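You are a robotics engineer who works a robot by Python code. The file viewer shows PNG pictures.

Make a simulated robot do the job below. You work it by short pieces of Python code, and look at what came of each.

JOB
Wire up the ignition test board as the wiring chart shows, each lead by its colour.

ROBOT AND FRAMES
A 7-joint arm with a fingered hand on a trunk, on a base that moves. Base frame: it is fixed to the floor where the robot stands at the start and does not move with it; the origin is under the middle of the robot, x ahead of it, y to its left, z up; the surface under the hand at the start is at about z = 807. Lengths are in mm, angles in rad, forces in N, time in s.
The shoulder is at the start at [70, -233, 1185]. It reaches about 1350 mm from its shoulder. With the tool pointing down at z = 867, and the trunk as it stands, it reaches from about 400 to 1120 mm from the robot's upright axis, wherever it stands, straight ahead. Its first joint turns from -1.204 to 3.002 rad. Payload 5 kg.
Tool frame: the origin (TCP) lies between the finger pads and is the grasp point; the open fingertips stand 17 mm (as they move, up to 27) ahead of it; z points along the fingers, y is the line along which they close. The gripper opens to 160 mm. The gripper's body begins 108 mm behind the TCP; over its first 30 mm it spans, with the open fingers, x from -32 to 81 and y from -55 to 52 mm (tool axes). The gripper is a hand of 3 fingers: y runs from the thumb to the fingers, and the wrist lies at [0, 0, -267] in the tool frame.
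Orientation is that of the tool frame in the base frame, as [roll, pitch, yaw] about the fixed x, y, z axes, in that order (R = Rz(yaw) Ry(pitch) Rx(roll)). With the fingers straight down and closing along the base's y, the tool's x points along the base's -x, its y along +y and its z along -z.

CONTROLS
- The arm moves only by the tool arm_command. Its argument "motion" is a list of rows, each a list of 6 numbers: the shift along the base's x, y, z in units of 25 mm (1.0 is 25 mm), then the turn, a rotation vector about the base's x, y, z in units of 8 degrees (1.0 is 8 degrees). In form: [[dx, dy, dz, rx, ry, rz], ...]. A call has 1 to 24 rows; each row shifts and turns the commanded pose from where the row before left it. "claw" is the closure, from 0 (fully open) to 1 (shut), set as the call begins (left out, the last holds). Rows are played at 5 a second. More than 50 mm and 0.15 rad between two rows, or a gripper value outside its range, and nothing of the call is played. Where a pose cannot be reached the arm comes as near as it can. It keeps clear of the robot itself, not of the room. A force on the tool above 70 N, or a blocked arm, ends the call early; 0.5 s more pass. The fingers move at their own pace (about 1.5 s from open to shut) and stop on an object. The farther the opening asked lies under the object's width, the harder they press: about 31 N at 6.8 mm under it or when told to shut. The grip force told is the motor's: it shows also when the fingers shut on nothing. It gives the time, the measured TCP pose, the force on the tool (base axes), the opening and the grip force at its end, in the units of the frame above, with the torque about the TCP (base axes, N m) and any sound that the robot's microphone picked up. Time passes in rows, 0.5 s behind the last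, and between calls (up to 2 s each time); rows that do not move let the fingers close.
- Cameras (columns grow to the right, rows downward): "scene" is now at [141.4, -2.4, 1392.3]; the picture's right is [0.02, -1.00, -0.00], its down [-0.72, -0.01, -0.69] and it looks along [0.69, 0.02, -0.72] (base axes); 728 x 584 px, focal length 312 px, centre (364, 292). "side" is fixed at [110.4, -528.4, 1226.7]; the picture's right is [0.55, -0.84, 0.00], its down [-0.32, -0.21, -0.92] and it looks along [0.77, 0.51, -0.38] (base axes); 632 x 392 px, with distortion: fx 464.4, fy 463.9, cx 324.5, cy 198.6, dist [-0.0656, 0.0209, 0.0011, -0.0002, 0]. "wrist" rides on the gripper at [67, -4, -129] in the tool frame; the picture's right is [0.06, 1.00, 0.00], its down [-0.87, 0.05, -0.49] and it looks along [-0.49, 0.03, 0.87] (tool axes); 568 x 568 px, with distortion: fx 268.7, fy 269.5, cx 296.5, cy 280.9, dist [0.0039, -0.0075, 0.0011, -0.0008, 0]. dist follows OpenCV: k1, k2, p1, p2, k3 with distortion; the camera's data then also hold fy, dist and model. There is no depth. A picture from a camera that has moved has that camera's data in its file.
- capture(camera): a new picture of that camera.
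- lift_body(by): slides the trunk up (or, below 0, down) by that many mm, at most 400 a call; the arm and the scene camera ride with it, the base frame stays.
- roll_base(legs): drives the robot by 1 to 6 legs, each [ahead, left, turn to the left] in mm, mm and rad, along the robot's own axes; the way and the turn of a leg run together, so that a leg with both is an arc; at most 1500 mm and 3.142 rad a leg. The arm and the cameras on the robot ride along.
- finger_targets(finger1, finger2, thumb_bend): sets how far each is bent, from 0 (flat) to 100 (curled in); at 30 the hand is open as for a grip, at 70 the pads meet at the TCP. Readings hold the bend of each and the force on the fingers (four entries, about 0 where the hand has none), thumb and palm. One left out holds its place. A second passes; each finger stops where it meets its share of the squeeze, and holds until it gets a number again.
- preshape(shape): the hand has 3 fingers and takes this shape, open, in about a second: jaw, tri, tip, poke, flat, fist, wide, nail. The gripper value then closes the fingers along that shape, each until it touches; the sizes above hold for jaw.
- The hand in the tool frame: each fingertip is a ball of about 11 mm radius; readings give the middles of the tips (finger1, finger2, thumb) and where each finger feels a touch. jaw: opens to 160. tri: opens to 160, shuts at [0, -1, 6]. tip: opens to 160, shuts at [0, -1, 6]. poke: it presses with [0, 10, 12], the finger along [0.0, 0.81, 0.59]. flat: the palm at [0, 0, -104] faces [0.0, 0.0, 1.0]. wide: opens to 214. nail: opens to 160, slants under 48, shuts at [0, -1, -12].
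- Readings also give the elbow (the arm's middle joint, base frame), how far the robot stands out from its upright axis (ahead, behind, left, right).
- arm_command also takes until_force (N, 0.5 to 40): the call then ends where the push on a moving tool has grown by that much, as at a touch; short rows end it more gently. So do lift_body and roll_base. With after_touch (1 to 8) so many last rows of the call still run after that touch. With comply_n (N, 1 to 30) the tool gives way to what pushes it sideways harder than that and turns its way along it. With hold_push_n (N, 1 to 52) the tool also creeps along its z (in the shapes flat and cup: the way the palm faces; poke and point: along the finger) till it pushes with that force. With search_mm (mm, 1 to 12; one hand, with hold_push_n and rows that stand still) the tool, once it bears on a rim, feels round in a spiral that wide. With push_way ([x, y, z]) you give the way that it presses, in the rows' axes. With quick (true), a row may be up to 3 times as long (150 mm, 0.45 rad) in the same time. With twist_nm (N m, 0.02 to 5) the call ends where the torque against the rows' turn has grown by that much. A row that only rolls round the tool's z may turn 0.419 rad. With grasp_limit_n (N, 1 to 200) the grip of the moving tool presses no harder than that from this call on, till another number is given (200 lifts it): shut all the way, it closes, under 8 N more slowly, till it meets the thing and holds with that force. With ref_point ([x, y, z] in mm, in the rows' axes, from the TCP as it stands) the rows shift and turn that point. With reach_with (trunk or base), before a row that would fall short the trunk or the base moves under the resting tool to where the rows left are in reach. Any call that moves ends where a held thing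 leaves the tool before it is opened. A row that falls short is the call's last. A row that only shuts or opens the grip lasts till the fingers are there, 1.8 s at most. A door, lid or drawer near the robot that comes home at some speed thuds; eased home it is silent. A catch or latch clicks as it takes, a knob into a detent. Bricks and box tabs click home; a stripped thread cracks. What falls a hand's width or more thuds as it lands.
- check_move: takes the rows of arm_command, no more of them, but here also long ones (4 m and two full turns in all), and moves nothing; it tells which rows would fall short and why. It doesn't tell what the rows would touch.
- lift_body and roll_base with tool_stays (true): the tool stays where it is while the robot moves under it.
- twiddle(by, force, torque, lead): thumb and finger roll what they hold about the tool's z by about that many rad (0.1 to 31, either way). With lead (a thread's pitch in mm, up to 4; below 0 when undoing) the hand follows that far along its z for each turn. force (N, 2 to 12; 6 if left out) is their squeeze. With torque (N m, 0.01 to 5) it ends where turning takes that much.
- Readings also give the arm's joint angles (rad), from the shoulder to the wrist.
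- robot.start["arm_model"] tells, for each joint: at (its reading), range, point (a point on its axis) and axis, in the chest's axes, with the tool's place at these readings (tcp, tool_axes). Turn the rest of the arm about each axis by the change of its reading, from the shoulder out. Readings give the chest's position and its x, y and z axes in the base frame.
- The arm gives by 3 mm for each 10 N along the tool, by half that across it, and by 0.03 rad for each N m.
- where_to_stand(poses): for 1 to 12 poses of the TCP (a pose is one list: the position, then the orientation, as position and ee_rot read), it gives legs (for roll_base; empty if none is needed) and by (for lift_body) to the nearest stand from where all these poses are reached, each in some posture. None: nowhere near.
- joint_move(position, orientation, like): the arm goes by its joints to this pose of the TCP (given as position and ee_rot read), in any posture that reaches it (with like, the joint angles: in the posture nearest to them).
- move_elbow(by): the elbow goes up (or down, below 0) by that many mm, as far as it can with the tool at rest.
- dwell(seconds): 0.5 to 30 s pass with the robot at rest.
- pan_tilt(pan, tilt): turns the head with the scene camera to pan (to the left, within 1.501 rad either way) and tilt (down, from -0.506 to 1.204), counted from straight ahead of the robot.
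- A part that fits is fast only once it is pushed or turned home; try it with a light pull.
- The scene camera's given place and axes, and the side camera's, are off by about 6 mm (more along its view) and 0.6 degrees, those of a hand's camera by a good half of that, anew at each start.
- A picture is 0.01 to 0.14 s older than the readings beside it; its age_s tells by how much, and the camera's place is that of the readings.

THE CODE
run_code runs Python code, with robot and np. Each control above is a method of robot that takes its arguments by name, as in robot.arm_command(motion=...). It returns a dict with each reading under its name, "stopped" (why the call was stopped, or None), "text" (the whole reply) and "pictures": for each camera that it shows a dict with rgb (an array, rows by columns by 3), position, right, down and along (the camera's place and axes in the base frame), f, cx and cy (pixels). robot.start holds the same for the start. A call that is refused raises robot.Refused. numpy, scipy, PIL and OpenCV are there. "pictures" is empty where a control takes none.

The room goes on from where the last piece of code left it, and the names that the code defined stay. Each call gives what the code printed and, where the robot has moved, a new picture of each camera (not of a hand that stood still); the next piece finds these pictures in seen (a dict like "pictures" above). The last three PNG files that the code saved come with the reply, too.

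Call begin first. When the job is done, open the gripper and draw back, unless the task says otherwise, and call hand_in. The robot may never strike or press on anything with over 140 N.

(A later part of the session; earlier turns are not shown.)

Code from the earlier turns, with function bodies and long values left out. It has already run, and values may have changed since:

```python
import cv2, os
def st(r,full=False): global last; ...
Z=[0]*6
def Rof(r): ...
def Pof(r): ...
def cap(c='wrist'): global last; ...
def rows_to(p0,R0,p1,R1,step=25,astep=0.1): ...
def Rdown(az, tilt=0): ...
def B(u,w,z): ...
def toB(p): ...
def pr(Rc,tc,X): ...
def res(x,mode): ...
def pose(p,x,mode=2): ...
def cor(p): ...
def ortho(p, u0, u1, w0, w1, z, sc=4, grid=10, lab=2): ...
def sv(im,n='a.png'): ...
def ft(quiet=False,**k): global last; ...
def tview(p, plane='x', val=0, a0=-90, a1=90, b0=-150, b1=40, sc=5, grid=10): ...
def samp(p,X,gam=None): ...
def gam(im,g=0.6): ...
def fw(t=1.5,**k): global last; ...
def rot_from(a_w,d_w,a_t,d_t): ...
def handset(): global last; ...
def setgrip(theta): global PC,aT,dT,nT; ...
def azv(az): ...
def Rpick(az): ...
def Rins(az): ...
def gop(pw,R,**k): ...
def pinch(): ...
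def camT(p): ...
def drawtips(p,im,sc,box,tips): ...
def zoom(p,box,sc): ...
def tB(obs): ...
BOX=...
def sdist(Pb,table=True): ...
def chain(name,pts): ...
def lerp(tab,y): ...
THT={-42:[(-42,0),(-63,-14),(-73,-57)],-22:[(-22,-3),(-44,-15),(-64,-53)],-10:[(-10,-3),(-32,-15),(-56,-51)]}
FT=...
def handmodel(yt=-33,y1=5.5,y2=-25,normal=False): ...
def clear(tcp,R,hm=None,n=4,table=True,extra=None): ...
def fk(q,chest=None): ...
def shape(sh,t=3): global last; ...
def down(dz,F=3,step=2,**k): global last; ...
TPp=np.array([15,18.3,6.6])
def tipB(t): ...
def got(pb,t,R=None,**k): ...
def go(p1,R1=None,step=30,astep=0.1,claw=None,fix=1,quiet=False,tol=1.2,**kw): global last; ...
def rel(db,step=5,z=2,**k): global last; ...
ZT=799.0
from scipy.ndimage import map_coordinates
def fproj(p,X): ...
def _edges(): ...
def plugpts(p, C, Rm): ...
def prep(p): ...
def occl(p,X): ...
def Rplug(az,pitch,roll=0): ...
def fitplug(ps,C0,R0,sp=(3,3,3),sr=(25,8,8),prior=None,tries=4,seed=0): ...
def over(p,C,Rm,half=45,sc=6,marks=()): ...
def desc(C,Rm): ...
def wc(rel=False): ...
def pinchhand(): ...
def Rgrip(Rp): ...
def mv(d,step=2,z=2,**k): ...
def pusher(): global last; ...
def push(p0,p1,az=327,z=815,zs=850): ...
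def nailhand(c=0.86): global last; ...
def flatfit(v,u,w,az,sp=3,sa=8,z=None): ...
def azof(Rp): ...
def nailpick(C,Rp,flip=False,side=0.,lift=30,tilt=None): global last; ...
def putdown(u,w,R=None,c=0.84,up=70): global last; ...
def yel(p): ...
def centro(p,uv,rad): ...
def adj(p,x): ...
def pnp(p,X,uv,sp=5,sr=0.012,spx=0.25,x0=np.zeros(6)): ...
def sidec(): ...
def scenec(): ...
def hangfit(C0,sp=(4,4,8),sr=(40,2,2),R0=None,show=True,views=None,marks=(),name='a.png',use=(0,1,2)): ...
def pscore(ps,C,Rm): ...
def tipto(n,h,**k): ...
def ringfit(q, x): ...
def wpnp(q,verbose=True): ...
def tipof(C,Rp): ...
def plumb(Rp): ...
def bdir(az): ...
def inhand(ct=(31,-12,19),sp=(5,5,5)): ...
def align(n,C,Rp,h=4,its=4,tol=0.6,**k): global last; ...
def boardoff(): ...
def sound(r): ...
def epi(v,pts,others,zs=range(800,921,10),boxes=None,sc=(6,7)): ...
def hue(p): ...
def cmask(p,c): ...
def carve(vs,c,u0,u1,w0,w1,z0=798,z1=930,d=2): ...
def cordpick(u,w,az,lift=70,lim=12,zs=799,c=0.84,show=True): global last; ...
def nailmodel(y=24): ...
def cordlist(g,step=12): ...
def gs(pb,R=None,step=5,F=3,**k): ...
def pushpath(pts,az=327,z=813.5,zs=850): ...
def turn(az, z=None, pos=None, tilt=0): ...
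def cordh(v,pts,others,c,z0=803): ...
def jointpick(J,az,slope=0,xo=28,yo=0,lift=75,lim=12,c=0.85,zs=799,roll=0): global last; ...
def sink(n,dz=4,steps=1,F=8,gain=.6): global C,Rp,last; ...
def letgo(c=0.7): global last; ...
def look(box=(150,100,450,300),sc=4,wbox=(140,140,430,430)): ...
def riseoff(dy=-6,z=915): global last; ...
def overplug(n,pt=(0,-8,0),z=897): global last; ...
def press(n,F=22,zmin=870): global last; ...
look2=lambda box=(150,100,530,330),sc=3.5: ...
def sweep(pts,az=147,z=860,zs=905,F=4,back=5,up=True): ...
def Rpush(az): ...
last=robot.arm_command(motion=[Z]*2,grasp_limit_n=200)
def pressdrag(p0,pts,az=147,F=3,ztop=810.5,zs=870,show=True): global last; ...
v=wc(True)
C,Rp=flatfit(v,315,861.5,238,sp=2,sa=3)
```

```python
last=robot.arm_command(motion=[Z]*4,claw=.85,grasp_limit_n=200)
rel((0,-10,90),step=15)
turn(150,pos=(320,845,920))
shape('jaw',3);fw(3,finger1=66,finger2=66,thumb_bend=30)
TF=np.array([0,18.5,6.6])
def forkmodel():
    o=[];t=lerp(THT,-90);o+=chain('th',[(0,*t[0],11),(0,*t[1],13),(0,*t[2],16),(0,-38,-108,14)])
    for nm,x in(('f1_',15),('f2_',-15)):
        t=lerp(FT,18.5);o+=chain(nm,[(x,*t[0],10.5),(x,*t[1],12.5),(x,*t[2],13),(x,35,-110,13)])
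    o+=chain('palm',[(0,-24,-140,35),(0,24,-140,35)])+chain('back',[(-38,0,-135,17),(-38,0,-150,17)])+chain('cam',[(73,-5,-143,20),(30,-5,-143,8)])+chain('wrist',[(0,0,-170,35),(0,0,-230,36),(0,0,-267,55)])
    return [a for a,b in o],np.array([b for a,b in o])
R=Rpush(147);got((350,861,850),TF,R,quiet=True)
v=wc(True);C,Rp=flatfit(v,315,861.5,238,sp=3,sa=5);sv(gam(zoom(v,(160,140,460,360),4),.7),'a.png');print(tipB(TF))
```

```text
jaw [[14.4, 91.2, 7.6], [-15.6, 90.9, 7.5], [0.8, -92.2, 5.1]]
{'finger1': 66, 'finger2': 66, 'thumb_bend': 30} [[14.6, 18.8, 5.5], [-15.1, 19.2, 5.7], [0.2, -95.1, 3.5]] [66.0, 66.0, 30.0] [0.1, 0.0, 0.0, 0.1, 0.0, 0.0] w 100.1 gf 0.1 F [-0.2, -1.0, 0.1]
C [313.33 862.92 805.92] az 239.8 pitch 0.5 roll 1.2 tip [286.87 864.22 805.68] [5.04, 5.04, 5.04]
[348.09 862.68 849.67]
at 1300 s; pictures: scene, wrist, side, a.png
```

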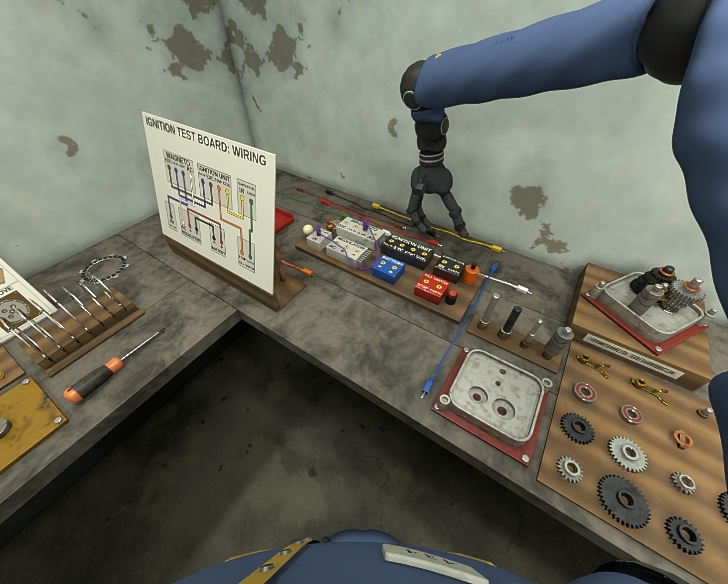

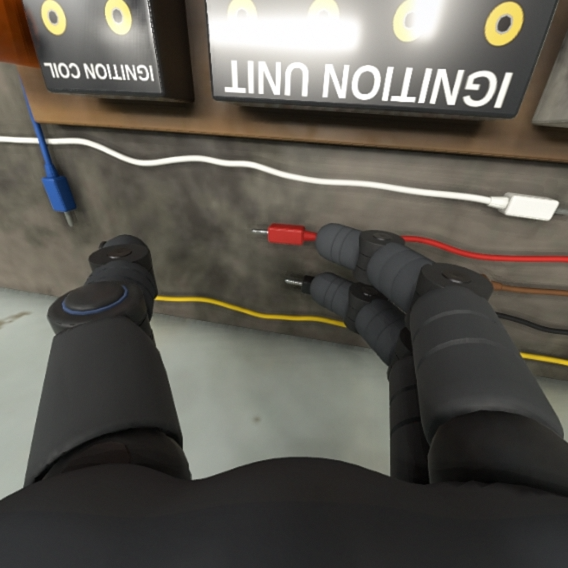

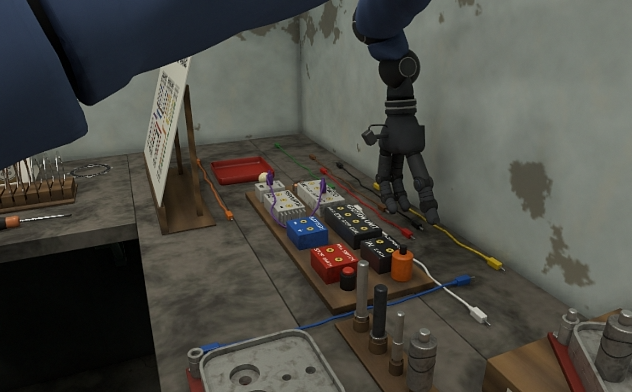

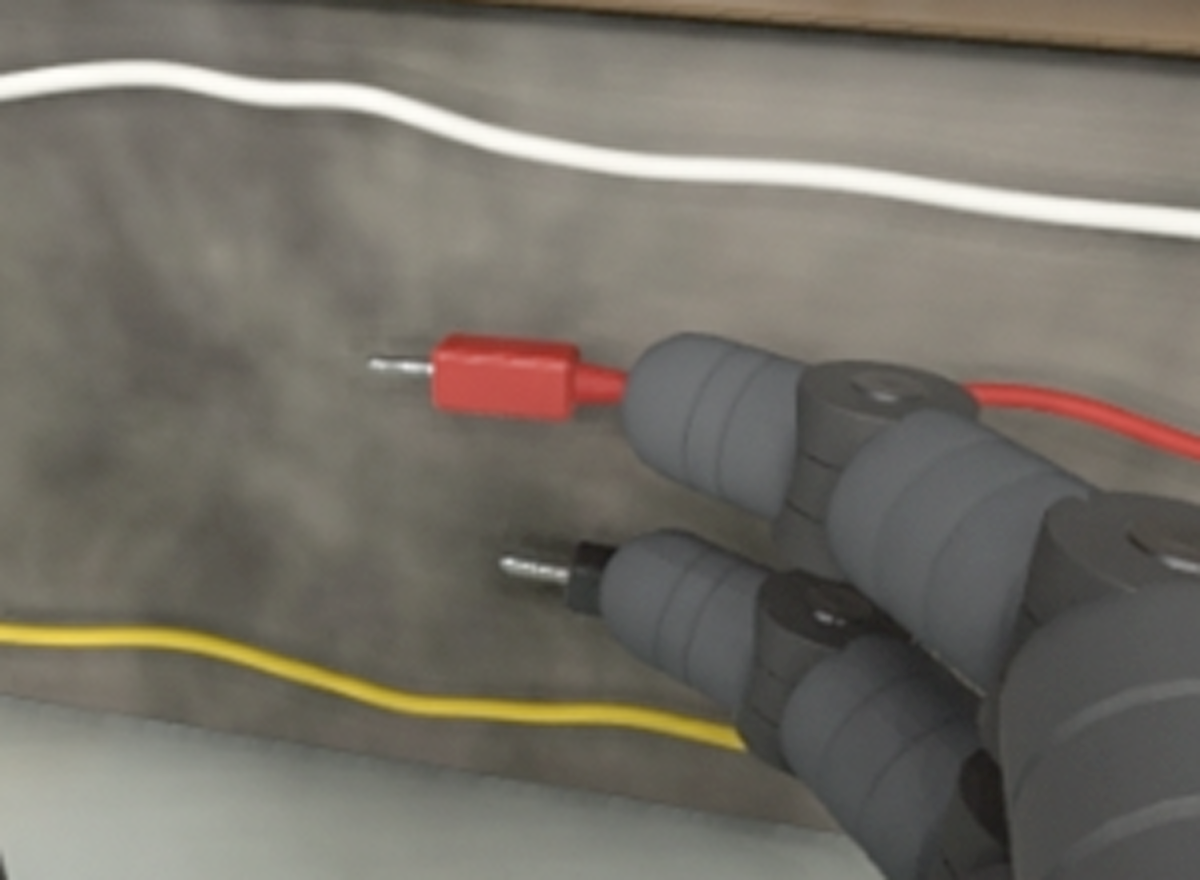

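```python
def forkdrag(p0,pts,R=None,lift=60):
    global last
    R=Rof(last) if R is None else R
    for q in (p0,pts[-1]): print(clear(B(*q,811)-R@TF,R,forkmodel(),table=False,n=2))
    got((*p0,822),TF,R,quiet=True,tol=.7,fix=2)
    down(18,2,1);rel((0,0,1.2));cur=tipB(TF);print('tip',cur)
    for q in pts:
        q=np.array([q[0],q[1],cur[2]]);rel(q-cur,step=4,z=2,until_force=4);cur=q;print(tipB(TF),toB(np.array(last['force'])),last['stopped'])
        if last['stopped']:break
    im=gam(zoom(cap(),(220,170,400,320),4),.7)
    d=np.array(p0 if len(pts)<2 else pts[-2],float)-pts[-1];d*=9/np.linalg.norm(d)
    rel((*d,1),step=3);rel((0,0,10),step=3);rel((0,0,lift-10),step=12);sv(im,'b.png')
forkdrag((346,861.5),[(290,872),(232,878)],R)
v=wc(True);sv(ortho(v,150,400,790,970,803,4.4),'a.png')
```

```text
[(31.6, 'base', 'f1_0'), (45.4, 'wall', 'back0')]
[(28.9, 'wall', 'back0'), (47.9, 'base', 'f1_0')]
t 1305.5 pos [901.5, -190.2, 822.3] rot [-2.967, -0.004, 2.567] F [-0.5, 0.3, 1.5] T [-0.01, -0.07, 0.0] w 100.7 gf 1.1 stop stopped in row 13: the force on the tool changed by as much as was asked; the commanded pose now lies on the row's line, as far along as the tool got
tip [347.09 860.92 812.09]
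[290.26 869.83 811.29] [ 0.2  -0.25  0.4 ] None
[231.6  876.47 812.09] [ 0.58 -0.02  1.6 ] None
at 1318 s; pictures: scene, wrist, side, b.png, a.png
```

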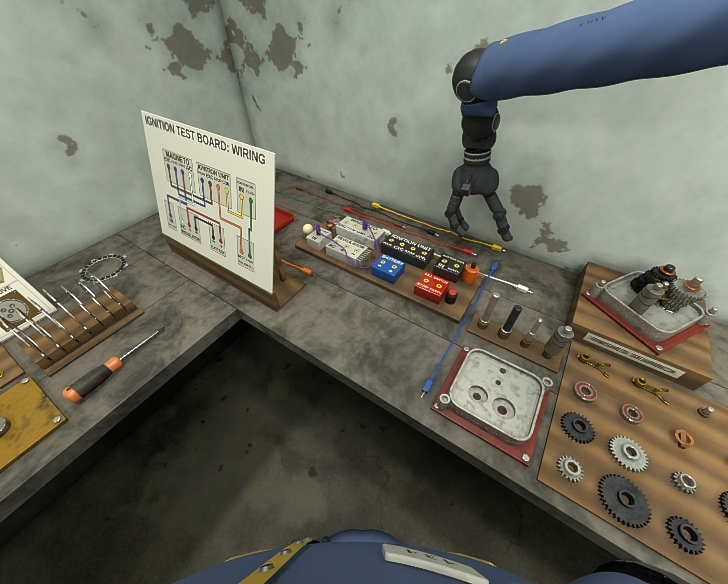

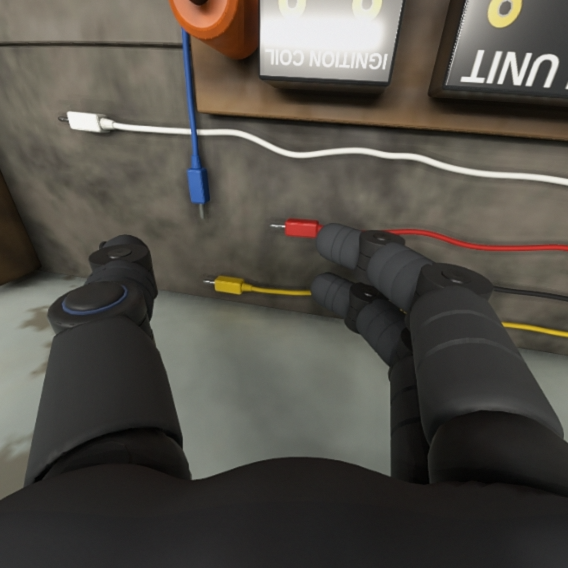

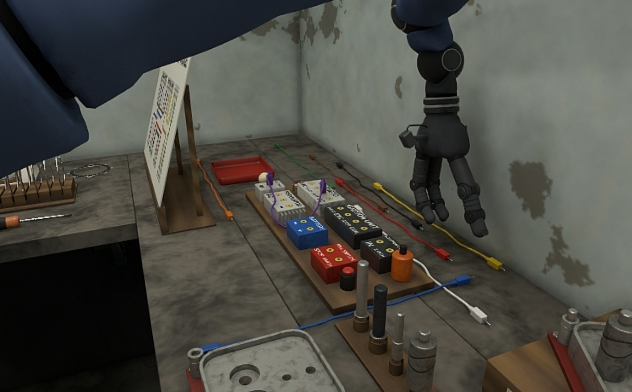

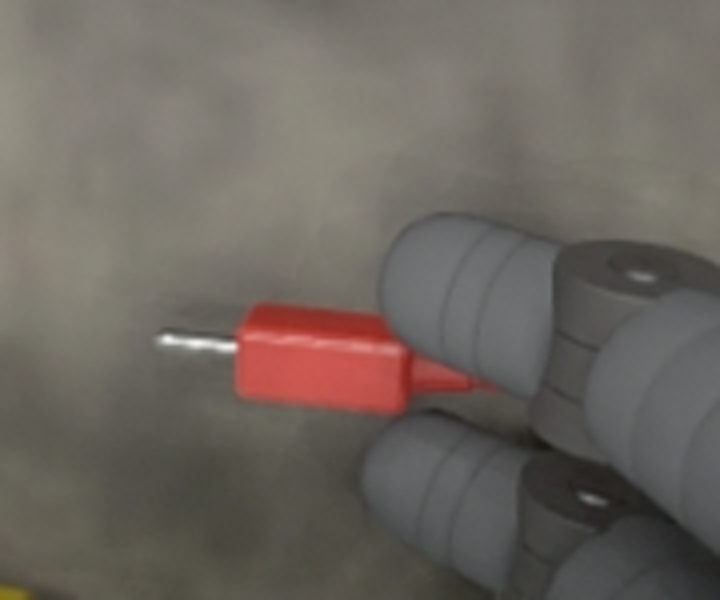

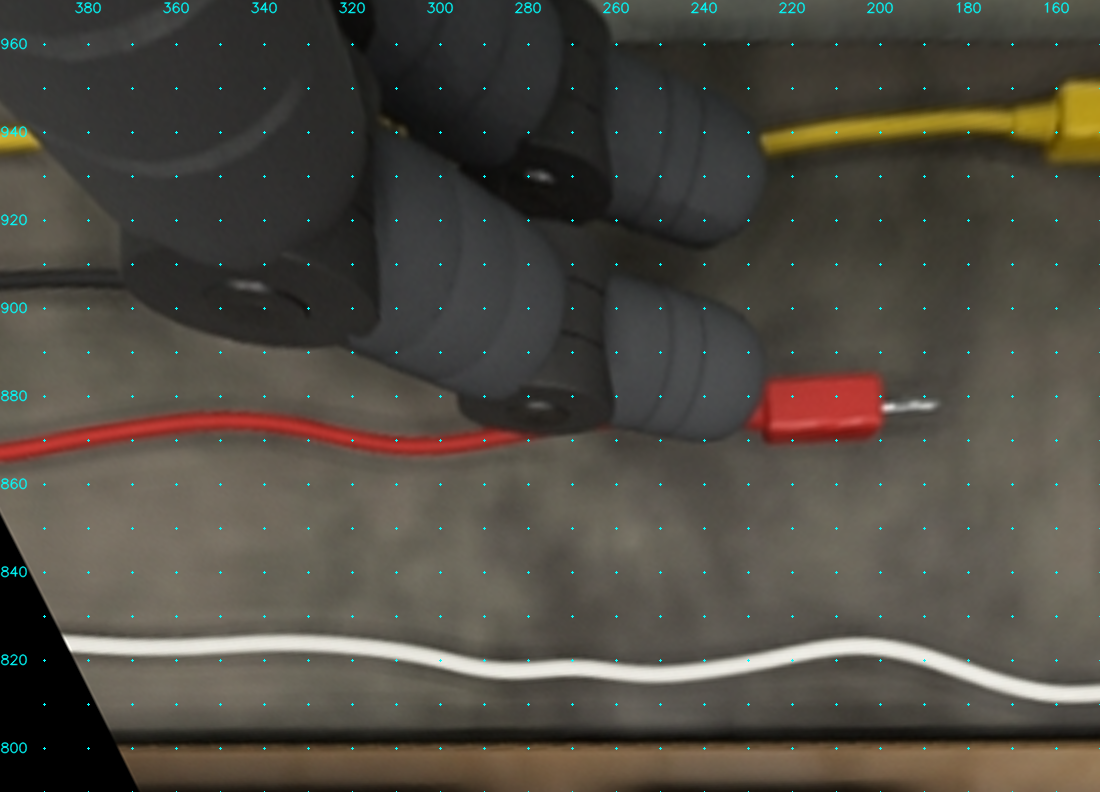

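```python
def samp(v,X):
    uv=fproj(v,X.reshape(-1,3));im=v['rgb'].astype(float)
    return np.stack([map_coordinates(im[...,k],[uv[:,1],uv[:,0]],order=1) for k in range(3)],-1).reshape(X.shape)
def cordaz(v,C,Rp,span=60,z=803,L=(8,40)):
    J=C-Rp[:,0]*22.5;a0=azof(Rp);A=np.arange(a0-span,a0+span,.5);s=np.arange(L[0],L[1],1.)
    d=-np.stack([np.cos(np.radians(A)),np.sin(np.radians(A)),0*A],-1);n=np.stack([-d[:,1],d[:,0],0*A],-1)
    X=np.r_[J[:2],z]+d[:,None]*s[None,:,None]
    c0=samp(v,X);c1=samp(v,X+n[:,None]*5);c2=samp(v,X-n[:,None]*5)
    sc=np.minimum(np.linalg.norm(c0-c1,axis=-1),np.linalg.norm(c0-c2,axis=-1)).mean(1);k=sc.argmax()
    w=np.clip(sc-sc[k]*.6,0,None)*(abs(A-A[k])<8);az=(A*w).sum()/w.sum()
    Jb=toB(J);print('J',Jb,'cord az %.1f score %.0f'%(az,sc[k]));return Jb,az
def survey(u,w,az,h=95,sp=5,sa=15,span=60,move=True,paz=None):
    if move:
        p=B(u,w,ZT+h)-Rdown(az)[:,0]*62;turn(az,pos=toB(p))
    v=wc(True);C,Rp=flatfit(v,u,w,az if paz is None else paz,sp=sp,sa=sa);J,a=cordaz(v,C,Rp,span)
    im=ortho(v,J[0]-85,J[0]+85,J[1]-75,J[1]+75,803,5)
    R=Rdown(a);t=toB(B(J[0],J[1],0)-R[:,0]*28)
    px=lambda b:(int((J[0]+85-b[0])*5),int((J[1]+75-b[1])*5))
    cv2.drawMarker(im,px(J),(255,0,255),0,15)
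    for x,y in((15,24),(15,47),(-15,24),(-15,47),(0,-24),(0,-47)): cv2.circle(im,px(toB(B(t[0],t[1],0)+R[:,0]*x+R[:,1]*y)),50,(255,0,255),1)
    cv2.drawMarker(im,px(t),(255,0,255),1,15)
    sv(np.hstack([gam(im,.8),cv2.resize(over(v,C,Rp,sc=6),(750,750))]),'a.png');return J,a
rel((20,-20,40),step=15);nailhand(.86)
J,a=survey(212,877,239)
```

```text
jaw [[15.5, 90.6, 6.5], [-14.8, 91.5, 6.1], [-0.1, -91.9, 5.5]]
nail [[15.5, 90.6, 6.5], [-14.8, 91.5, 6.1], [-0.1, -91.9, 5.5]]
C [214.28 876.26 805.48] az 240.6 pitch 1.0 roll 2.7 tip [187.84 877.94 804.99] [5.63, 5.63, 5.63]
J [236.73 874.83 805.89] cord az 237.5 score 87
at 1336 s; pictures: scene, wrist, side, a.png
```

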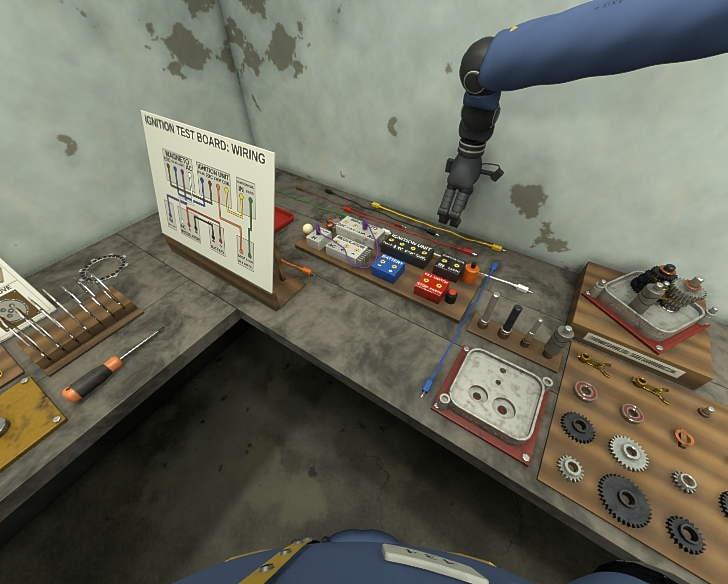

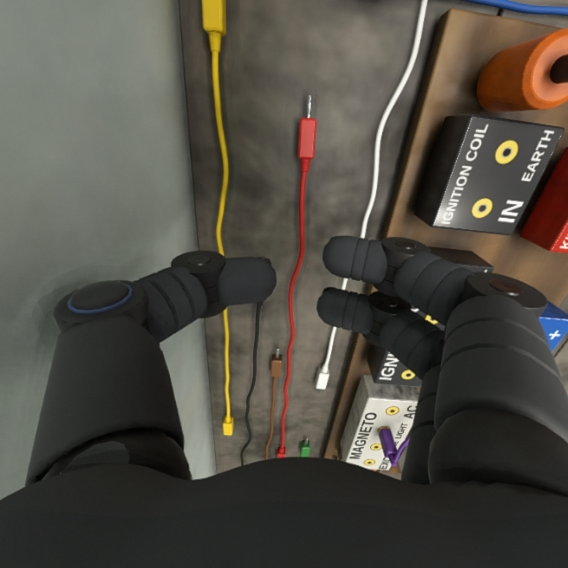

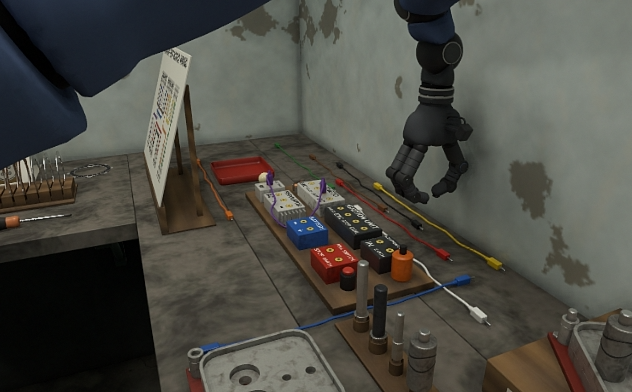

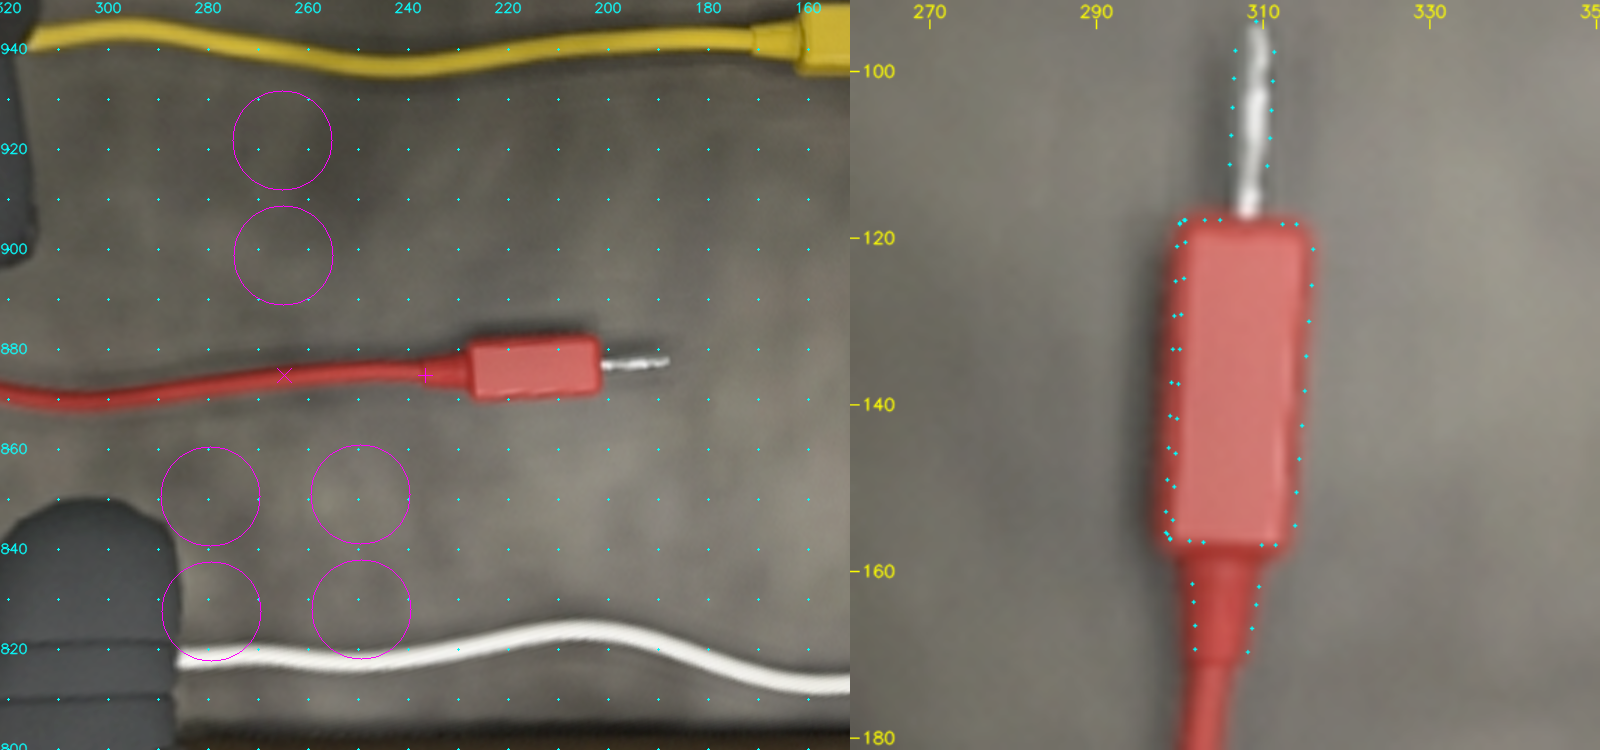

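```python
jointpick(J,a+1.5,c=.87)
C,Rp=inhand((27,-11,14));ct=Rof(last).T@(C-Pof(last))
```

```text
[(8.3, 'wall', 'th1'), (9.2, 'base', 'f2_1'), (12.4, 'unit', 'f2_1')]
t 1343.5 pos [878.1, -254.4, 798.7] rot [-3.141, 0.003, -2.112] F [0.0, -0.2, 0.7] T [-0.02, 0.04, 0.01] w 21.3 gf 0.0 stop stopped in row 15: the force on the tool changed by as much as was asked; the commanded pose now lies on the row's line, as far along as the tool got
[0.6, 0.1, 0.0, 0.0, 1.5, 0.0] [[15.3, 4.4, -12.4], [-15.6, 3.4, -11.5], [-0.2, -10.5, -13.0]]
t 1352.4 pos [879.4, -252.7, 871.2] rot [3.141, 0.003, -2.105] F [0.4, 0.3, -0.5] T [-0.02, 0.04, -0.01] w 0.0 gf 12.1 stop None
[0.0, 0.0, 0.0, 0.1, 0.0, 0.0] [[15.3, 5.5, -10.9], [-15.6, 3.4, -11.5], [-0.2, -10.5, -13.0]]
pnp 4 [-0.81  0.12 -0.02] rms 0.11 r 6.64
C [251.03 882.24 867.91] tip [251.86 883.46 841.45] axis [ 0.03  0.05 -1.  ] [1.87, 1.83, 1.81]
in tool [16.65 -6.44  3.24]
at 1352 s; pictures: scene, wrist, side, b.png, a.png
```

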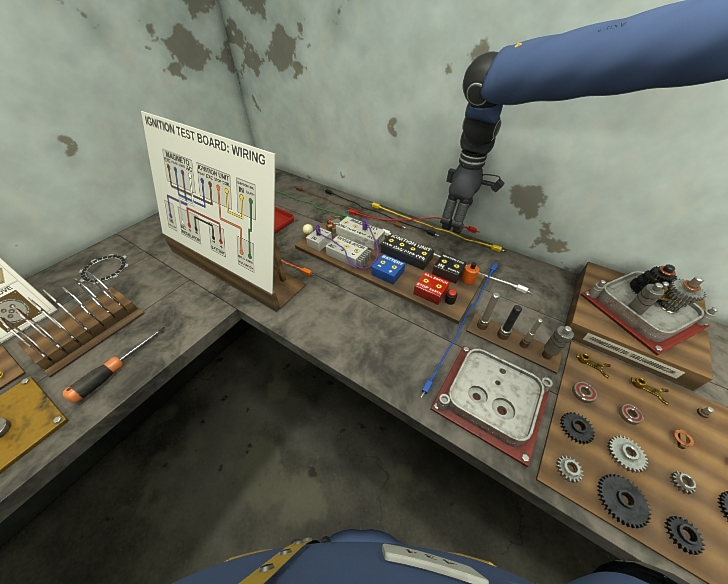

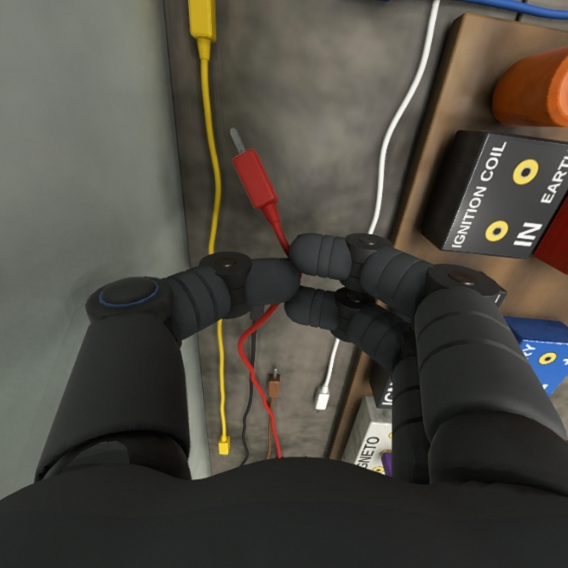

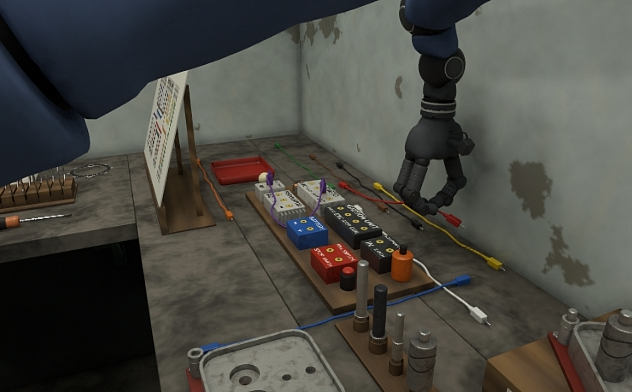

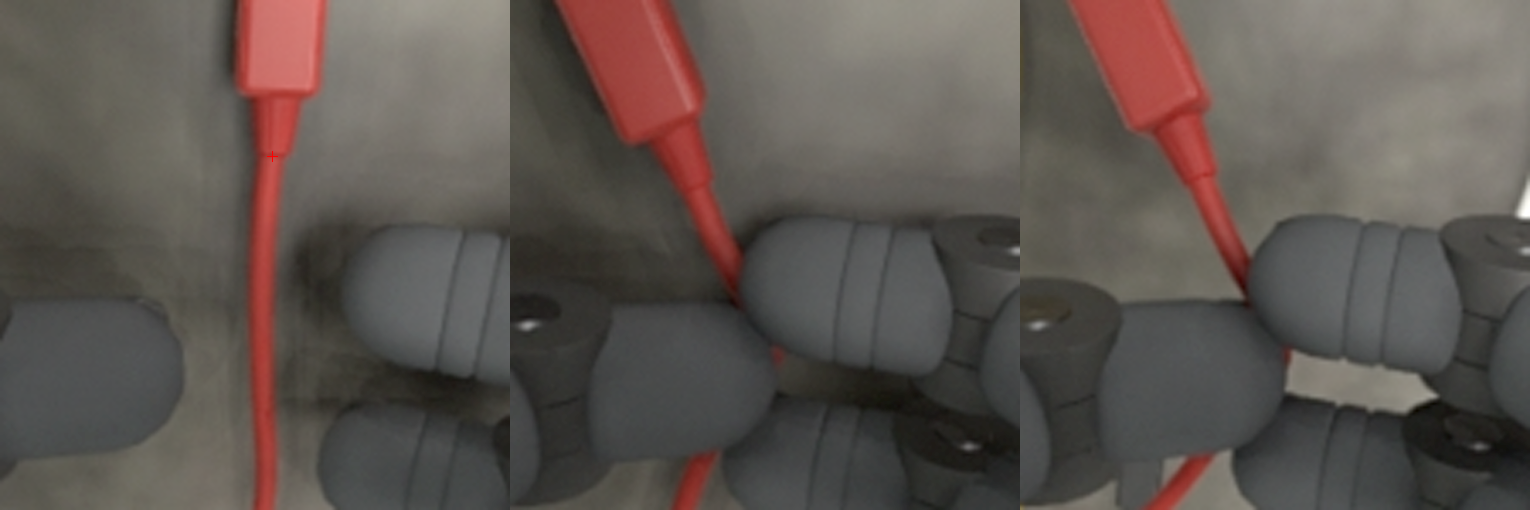

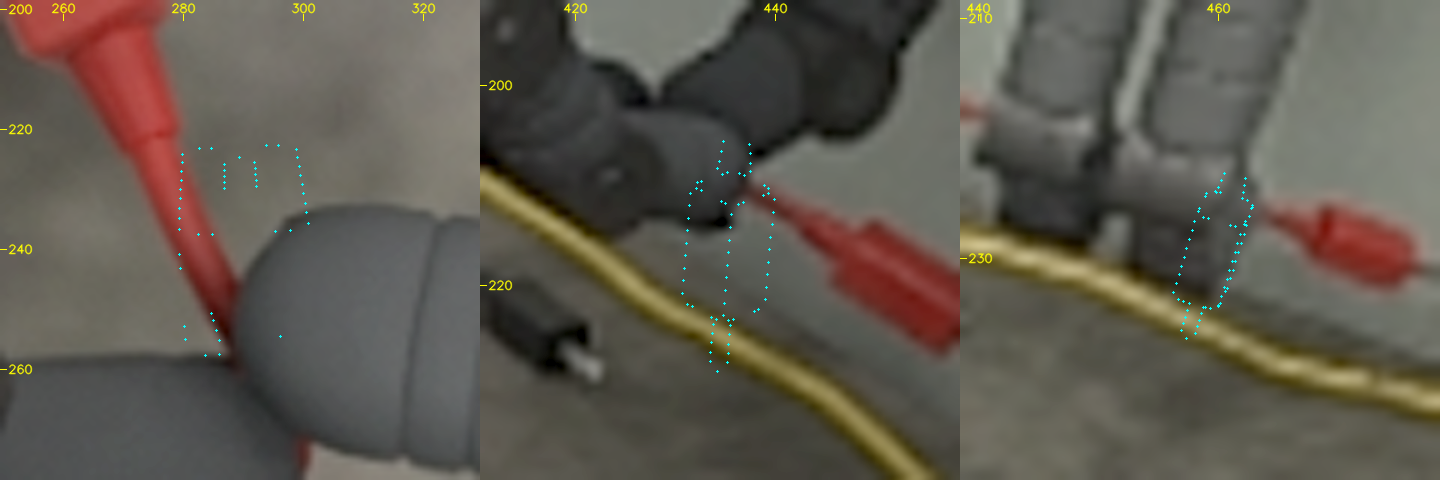

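```python
last=robot.dwell(seconds=8)
vs=[wpnp(wc()),sidec(),scenec()]
R=Rof(last);C0=Pof(last)+R@np.array([50,-20,0.])
C,Rp,scs=fitplug(vs,C0,Rplug(262,0,0),sp=(5,5,5),sr=(15,15,15));print(desc(C,Rp),scs,R.T@(C-Pof(last)),R.T@Rp[:,0])
sv(np.hstack([over(vs[0],C,Rp,half=60,sc=4),over(vs[1],C,Rp,half=30,sc=8),over(vs[2],C,Rp,half=24,sc=10)]),'a.png');look2((300,140,530,290),5)
```

```text
pnp 4 [-0.88  0.14 -0.  ] rms 0.11 r 6.61
C [222.78 902.08 867.59] az 269.8 pitch 20.8 roll 6.5 tip [201.97 915.53 858.2 ] [4.84, 4.84, 4.84, 4.83] [ 45.79 -25.13   3.46] [ 0.81 -0.47  0.35]
at 1360 s; pictures: scene, wrist, side, a.png, b.png
```

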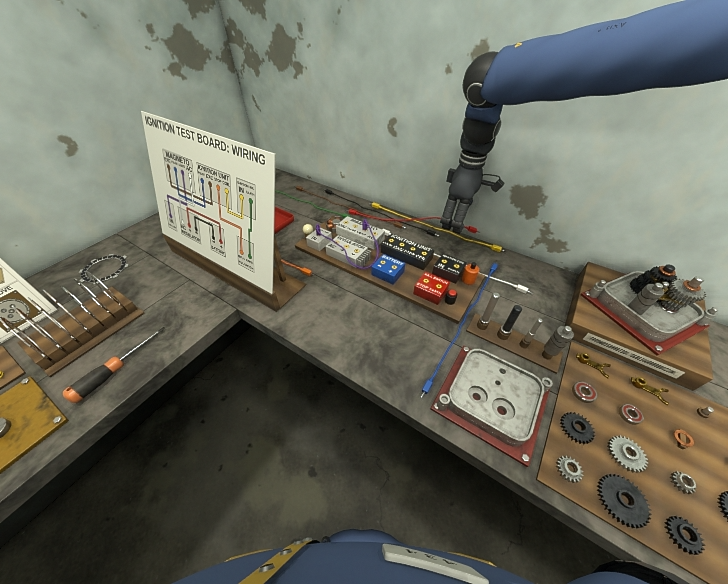

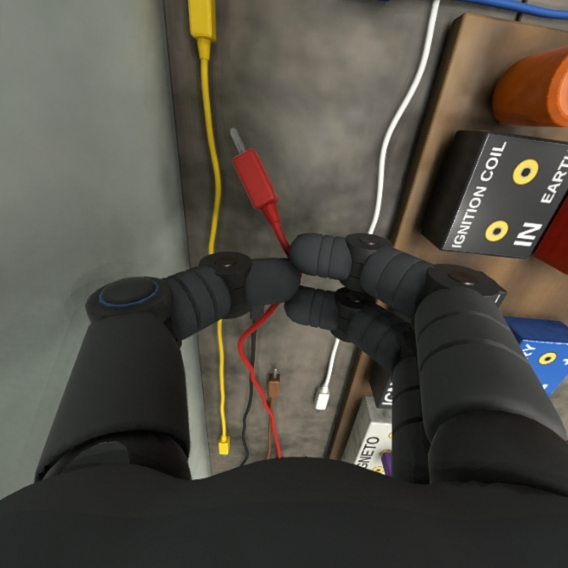

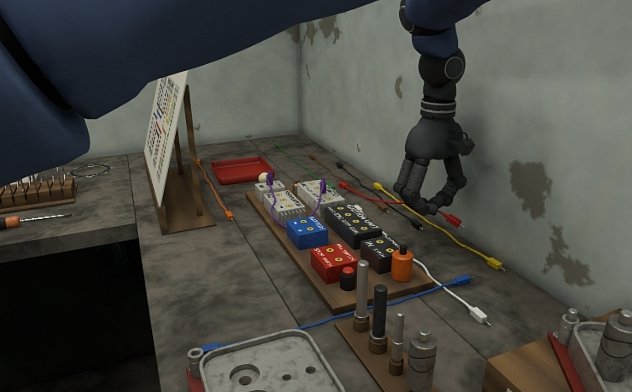

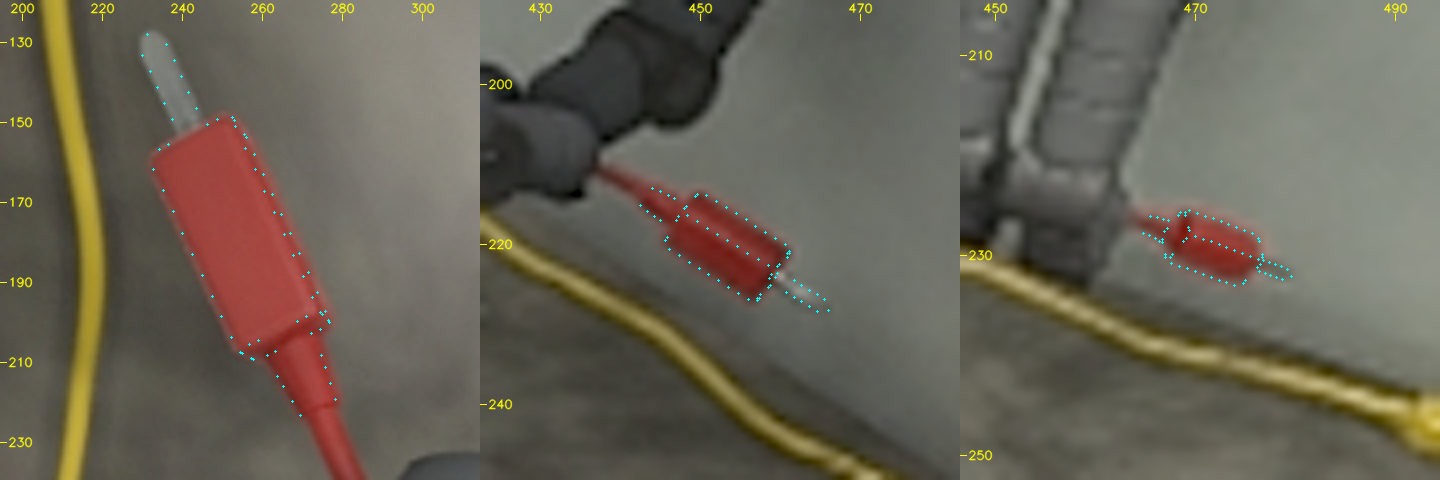

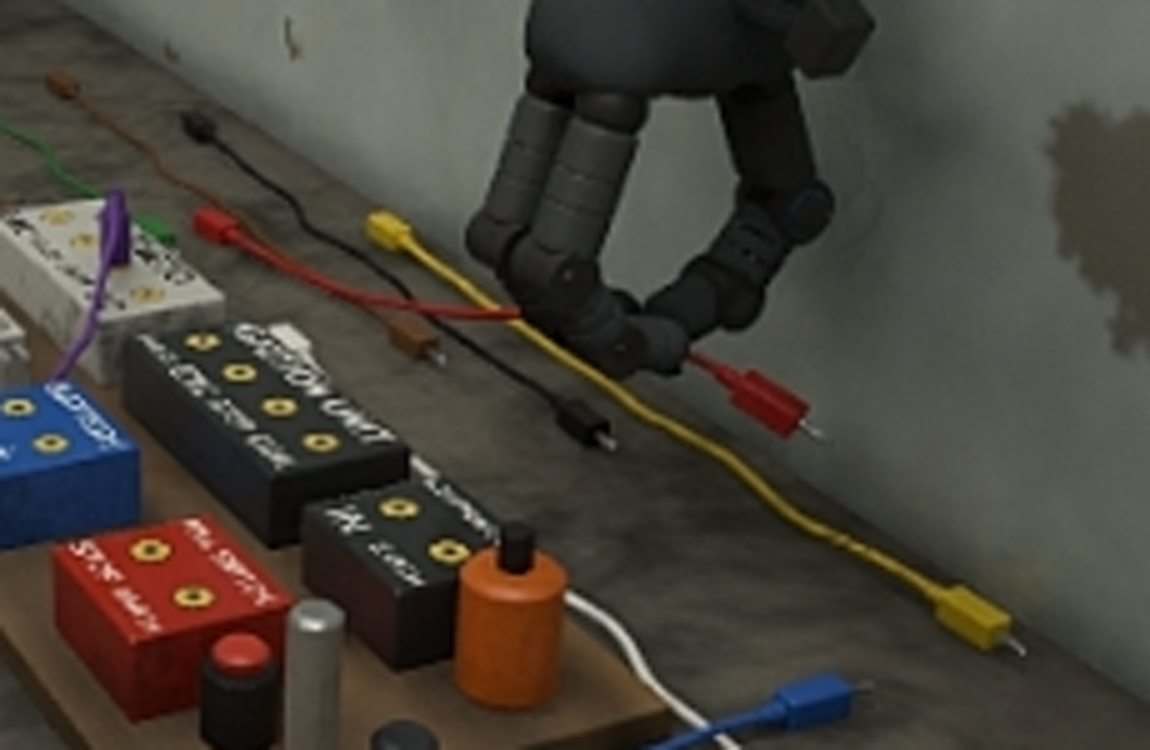

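```python
def chkpath(ps):
    rows=[];p0,R0=Pof(last),Rof(last);idx=[]
    for pb,R in ps:
        rows+=rows_to(p0,R0,B(*pb),R,step=130,astep=0.5);p0,R0=B(*pb),R;idx.append(len(rows))
    t=robot.check_move(motion=rows[:24])['text'];print(idx,t.split('fingertips')[0]);return 'fall short' not in t
for t in (0,-20,-40):
    chkpath([((330,850,1100),Rdown(237,t/2)),((420,830,1310),Rdown(237,t)),((330,600,1310),Rdown(237,t)),((250,480,1270),Rdown(237,t))])
for az in (280,320):
    chkpath([((330,850,1100),Rdown(250)),((420,830,1310),Rdown(az)),((330,600,1310),Rdown(az)),((250,480,1270),Rdown(az))])
print(robot.start['arm_model'])
```

```text
[2, 4, 6, 8] would fall short: row 4 (row 4: joint 3, 5 at its end (1 is at the shoulder); short by 31.0 mm and 0.017 rad; another posture of the arm reaches the last pose; with reach_with the robot looks for a place from which the rows are in reach)

[2, 4, 6, 8] would fall short: row 3, 4, 5, 6 (row 3: joint 3, 5 at its end (1 is at the shoulder); short by 59.0 mm and 0.052 rad; another posture of the arm reaches the last pose; with reach_with the robot looks for a place from which the rows are in reach)

[2, 4, 6, 8] would fall short: row 2, 3, 4, 5, 6, 7, 8 (row 2: joint 3, 5 at its end (1 is at the shoulder); short by 21.0 mm and 0.035 rad; the last pose is in reach with the trunk moved by 100.0 mm; with reach_with the robot looks for a place from which the rows are in reach)

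[2, 4, 6, 8] would fall short: row 4 (row 4: joint 3, 5 at its end (1 is at the shoulder); short by 30.0 mm and 0.07 rad; another posture of the arm reaches the last pose; with reach_with the robot looks for a place from which the rows are in reach)

[2, 5, 7, 9] would fall short: row 5 (row 5: joint 3, 5 at its end (1 is at the shoulder); short by 27.0 mm and 0.14 rad; another posture of the arm reaches the last pose; with reach_with the robot looks for a place from which the rows are in reach)

{'at': [2.13384, 0.43581, -1.90764, 1.63171, -1.46171, 0.49498, 1.13673], 'range': [[-1.15192, 2.96706], [-0.40143, 2.56563], [-2.56563, 2.56563], [0.03491, 2.51327], [-1.46608, 1.46608], [-2.00713, 2.00713], [-3.00197, 3.00197]], 'point': [[64.3, -141.7, 1.3], [64.3, -229.7, 1.5], [193.0, -300.5, 83.9], [512.8, -433.6, 273.5], [740.5, -74.5, 250.8], [781.8, -93.8, 168.3], [782.3, -94.1, 113.3]], 'axis': [[0.0, -1.0, 0.003], [0.5378, -0.0025, -0.8431], [0.7643, -0.4206, 0.4888], [-0.3899, 0.3023, 0.8698], [0.7941, -0.3678, 0.4838], [0.4209, 0.9071, -0.0013], [0.0086, -0.0054, -0.9999]], 'slides': [False, False, False, False, False, False, False], 'tcp': [784.1, -95.2, -98.4], 'tool_axes': [[-1.0, 0.0003, -0.0086], [0.0004, 1.0, -0.0054], [0.0086, -0.0054, -0.9999]]}
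at 1360 s; pictures: scene, wrist, side
```

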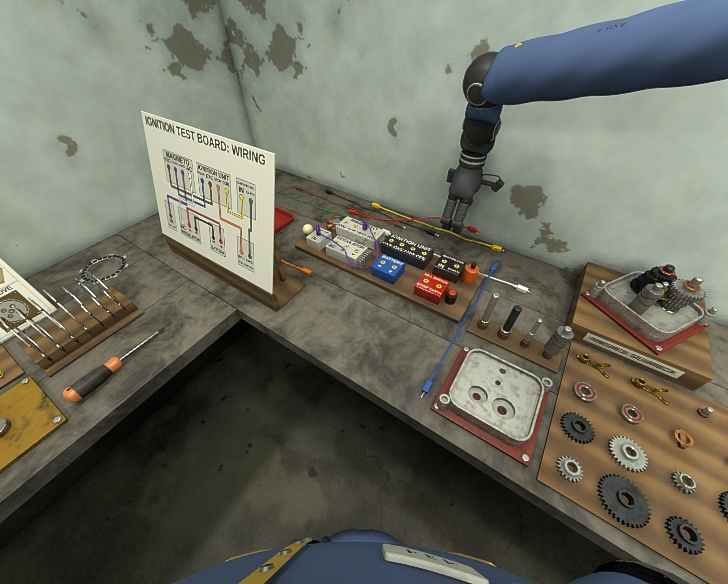

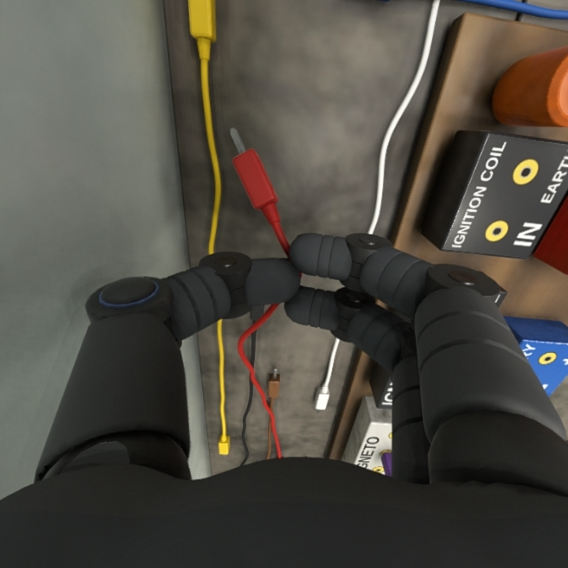

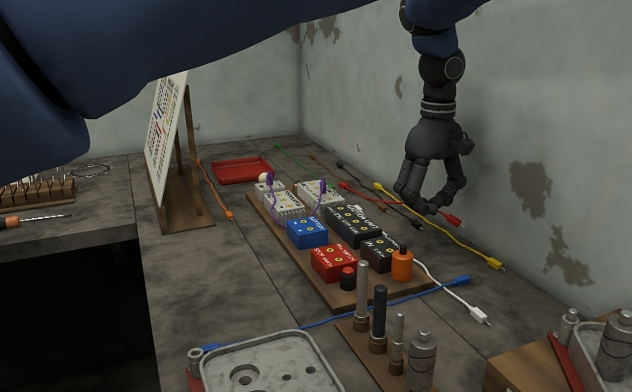

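```python
ps=[((320,850,1080),Rdown(237,7)),((380,840,1200),Rdown(237,15)),((340,830,1290),Rdown(237,18))]
if chkpath(ps+[((330,600,1290),Rdown(237,15))]):
    last=robot.arm_command(motion=[Z]*2,claw=1.0,grasp_limit_n=20)
    for pb,R in ps:
        if not gs(pb,R,step=5,F=3):break
    last=robot.dwell(seconds=1.5);st(last);print(last['joint angles'])
sv(zoom(sidec(),(250,0,530,290),3.5),'b.png');sv(gam(zoom(cap(),(140,80,430,370),3),.7),'a.png')
```

```text
[2, 4, 5, 7] every row is in reach

t 1384.5 pos [880.1, -167.1, 1288.7] rot [-3.14, 0.315, -2.154] F [0.0, 0.1, -0.4] T [-0.03, -0.03, -0.05] w 0.0 gf 19.2 stop None
[2.412, 0.476, -2.115, 1.367, -1.258, 0.778, -0.059]
at 1385 s; pictures: scene, wrist, side, b.png, a.png
```

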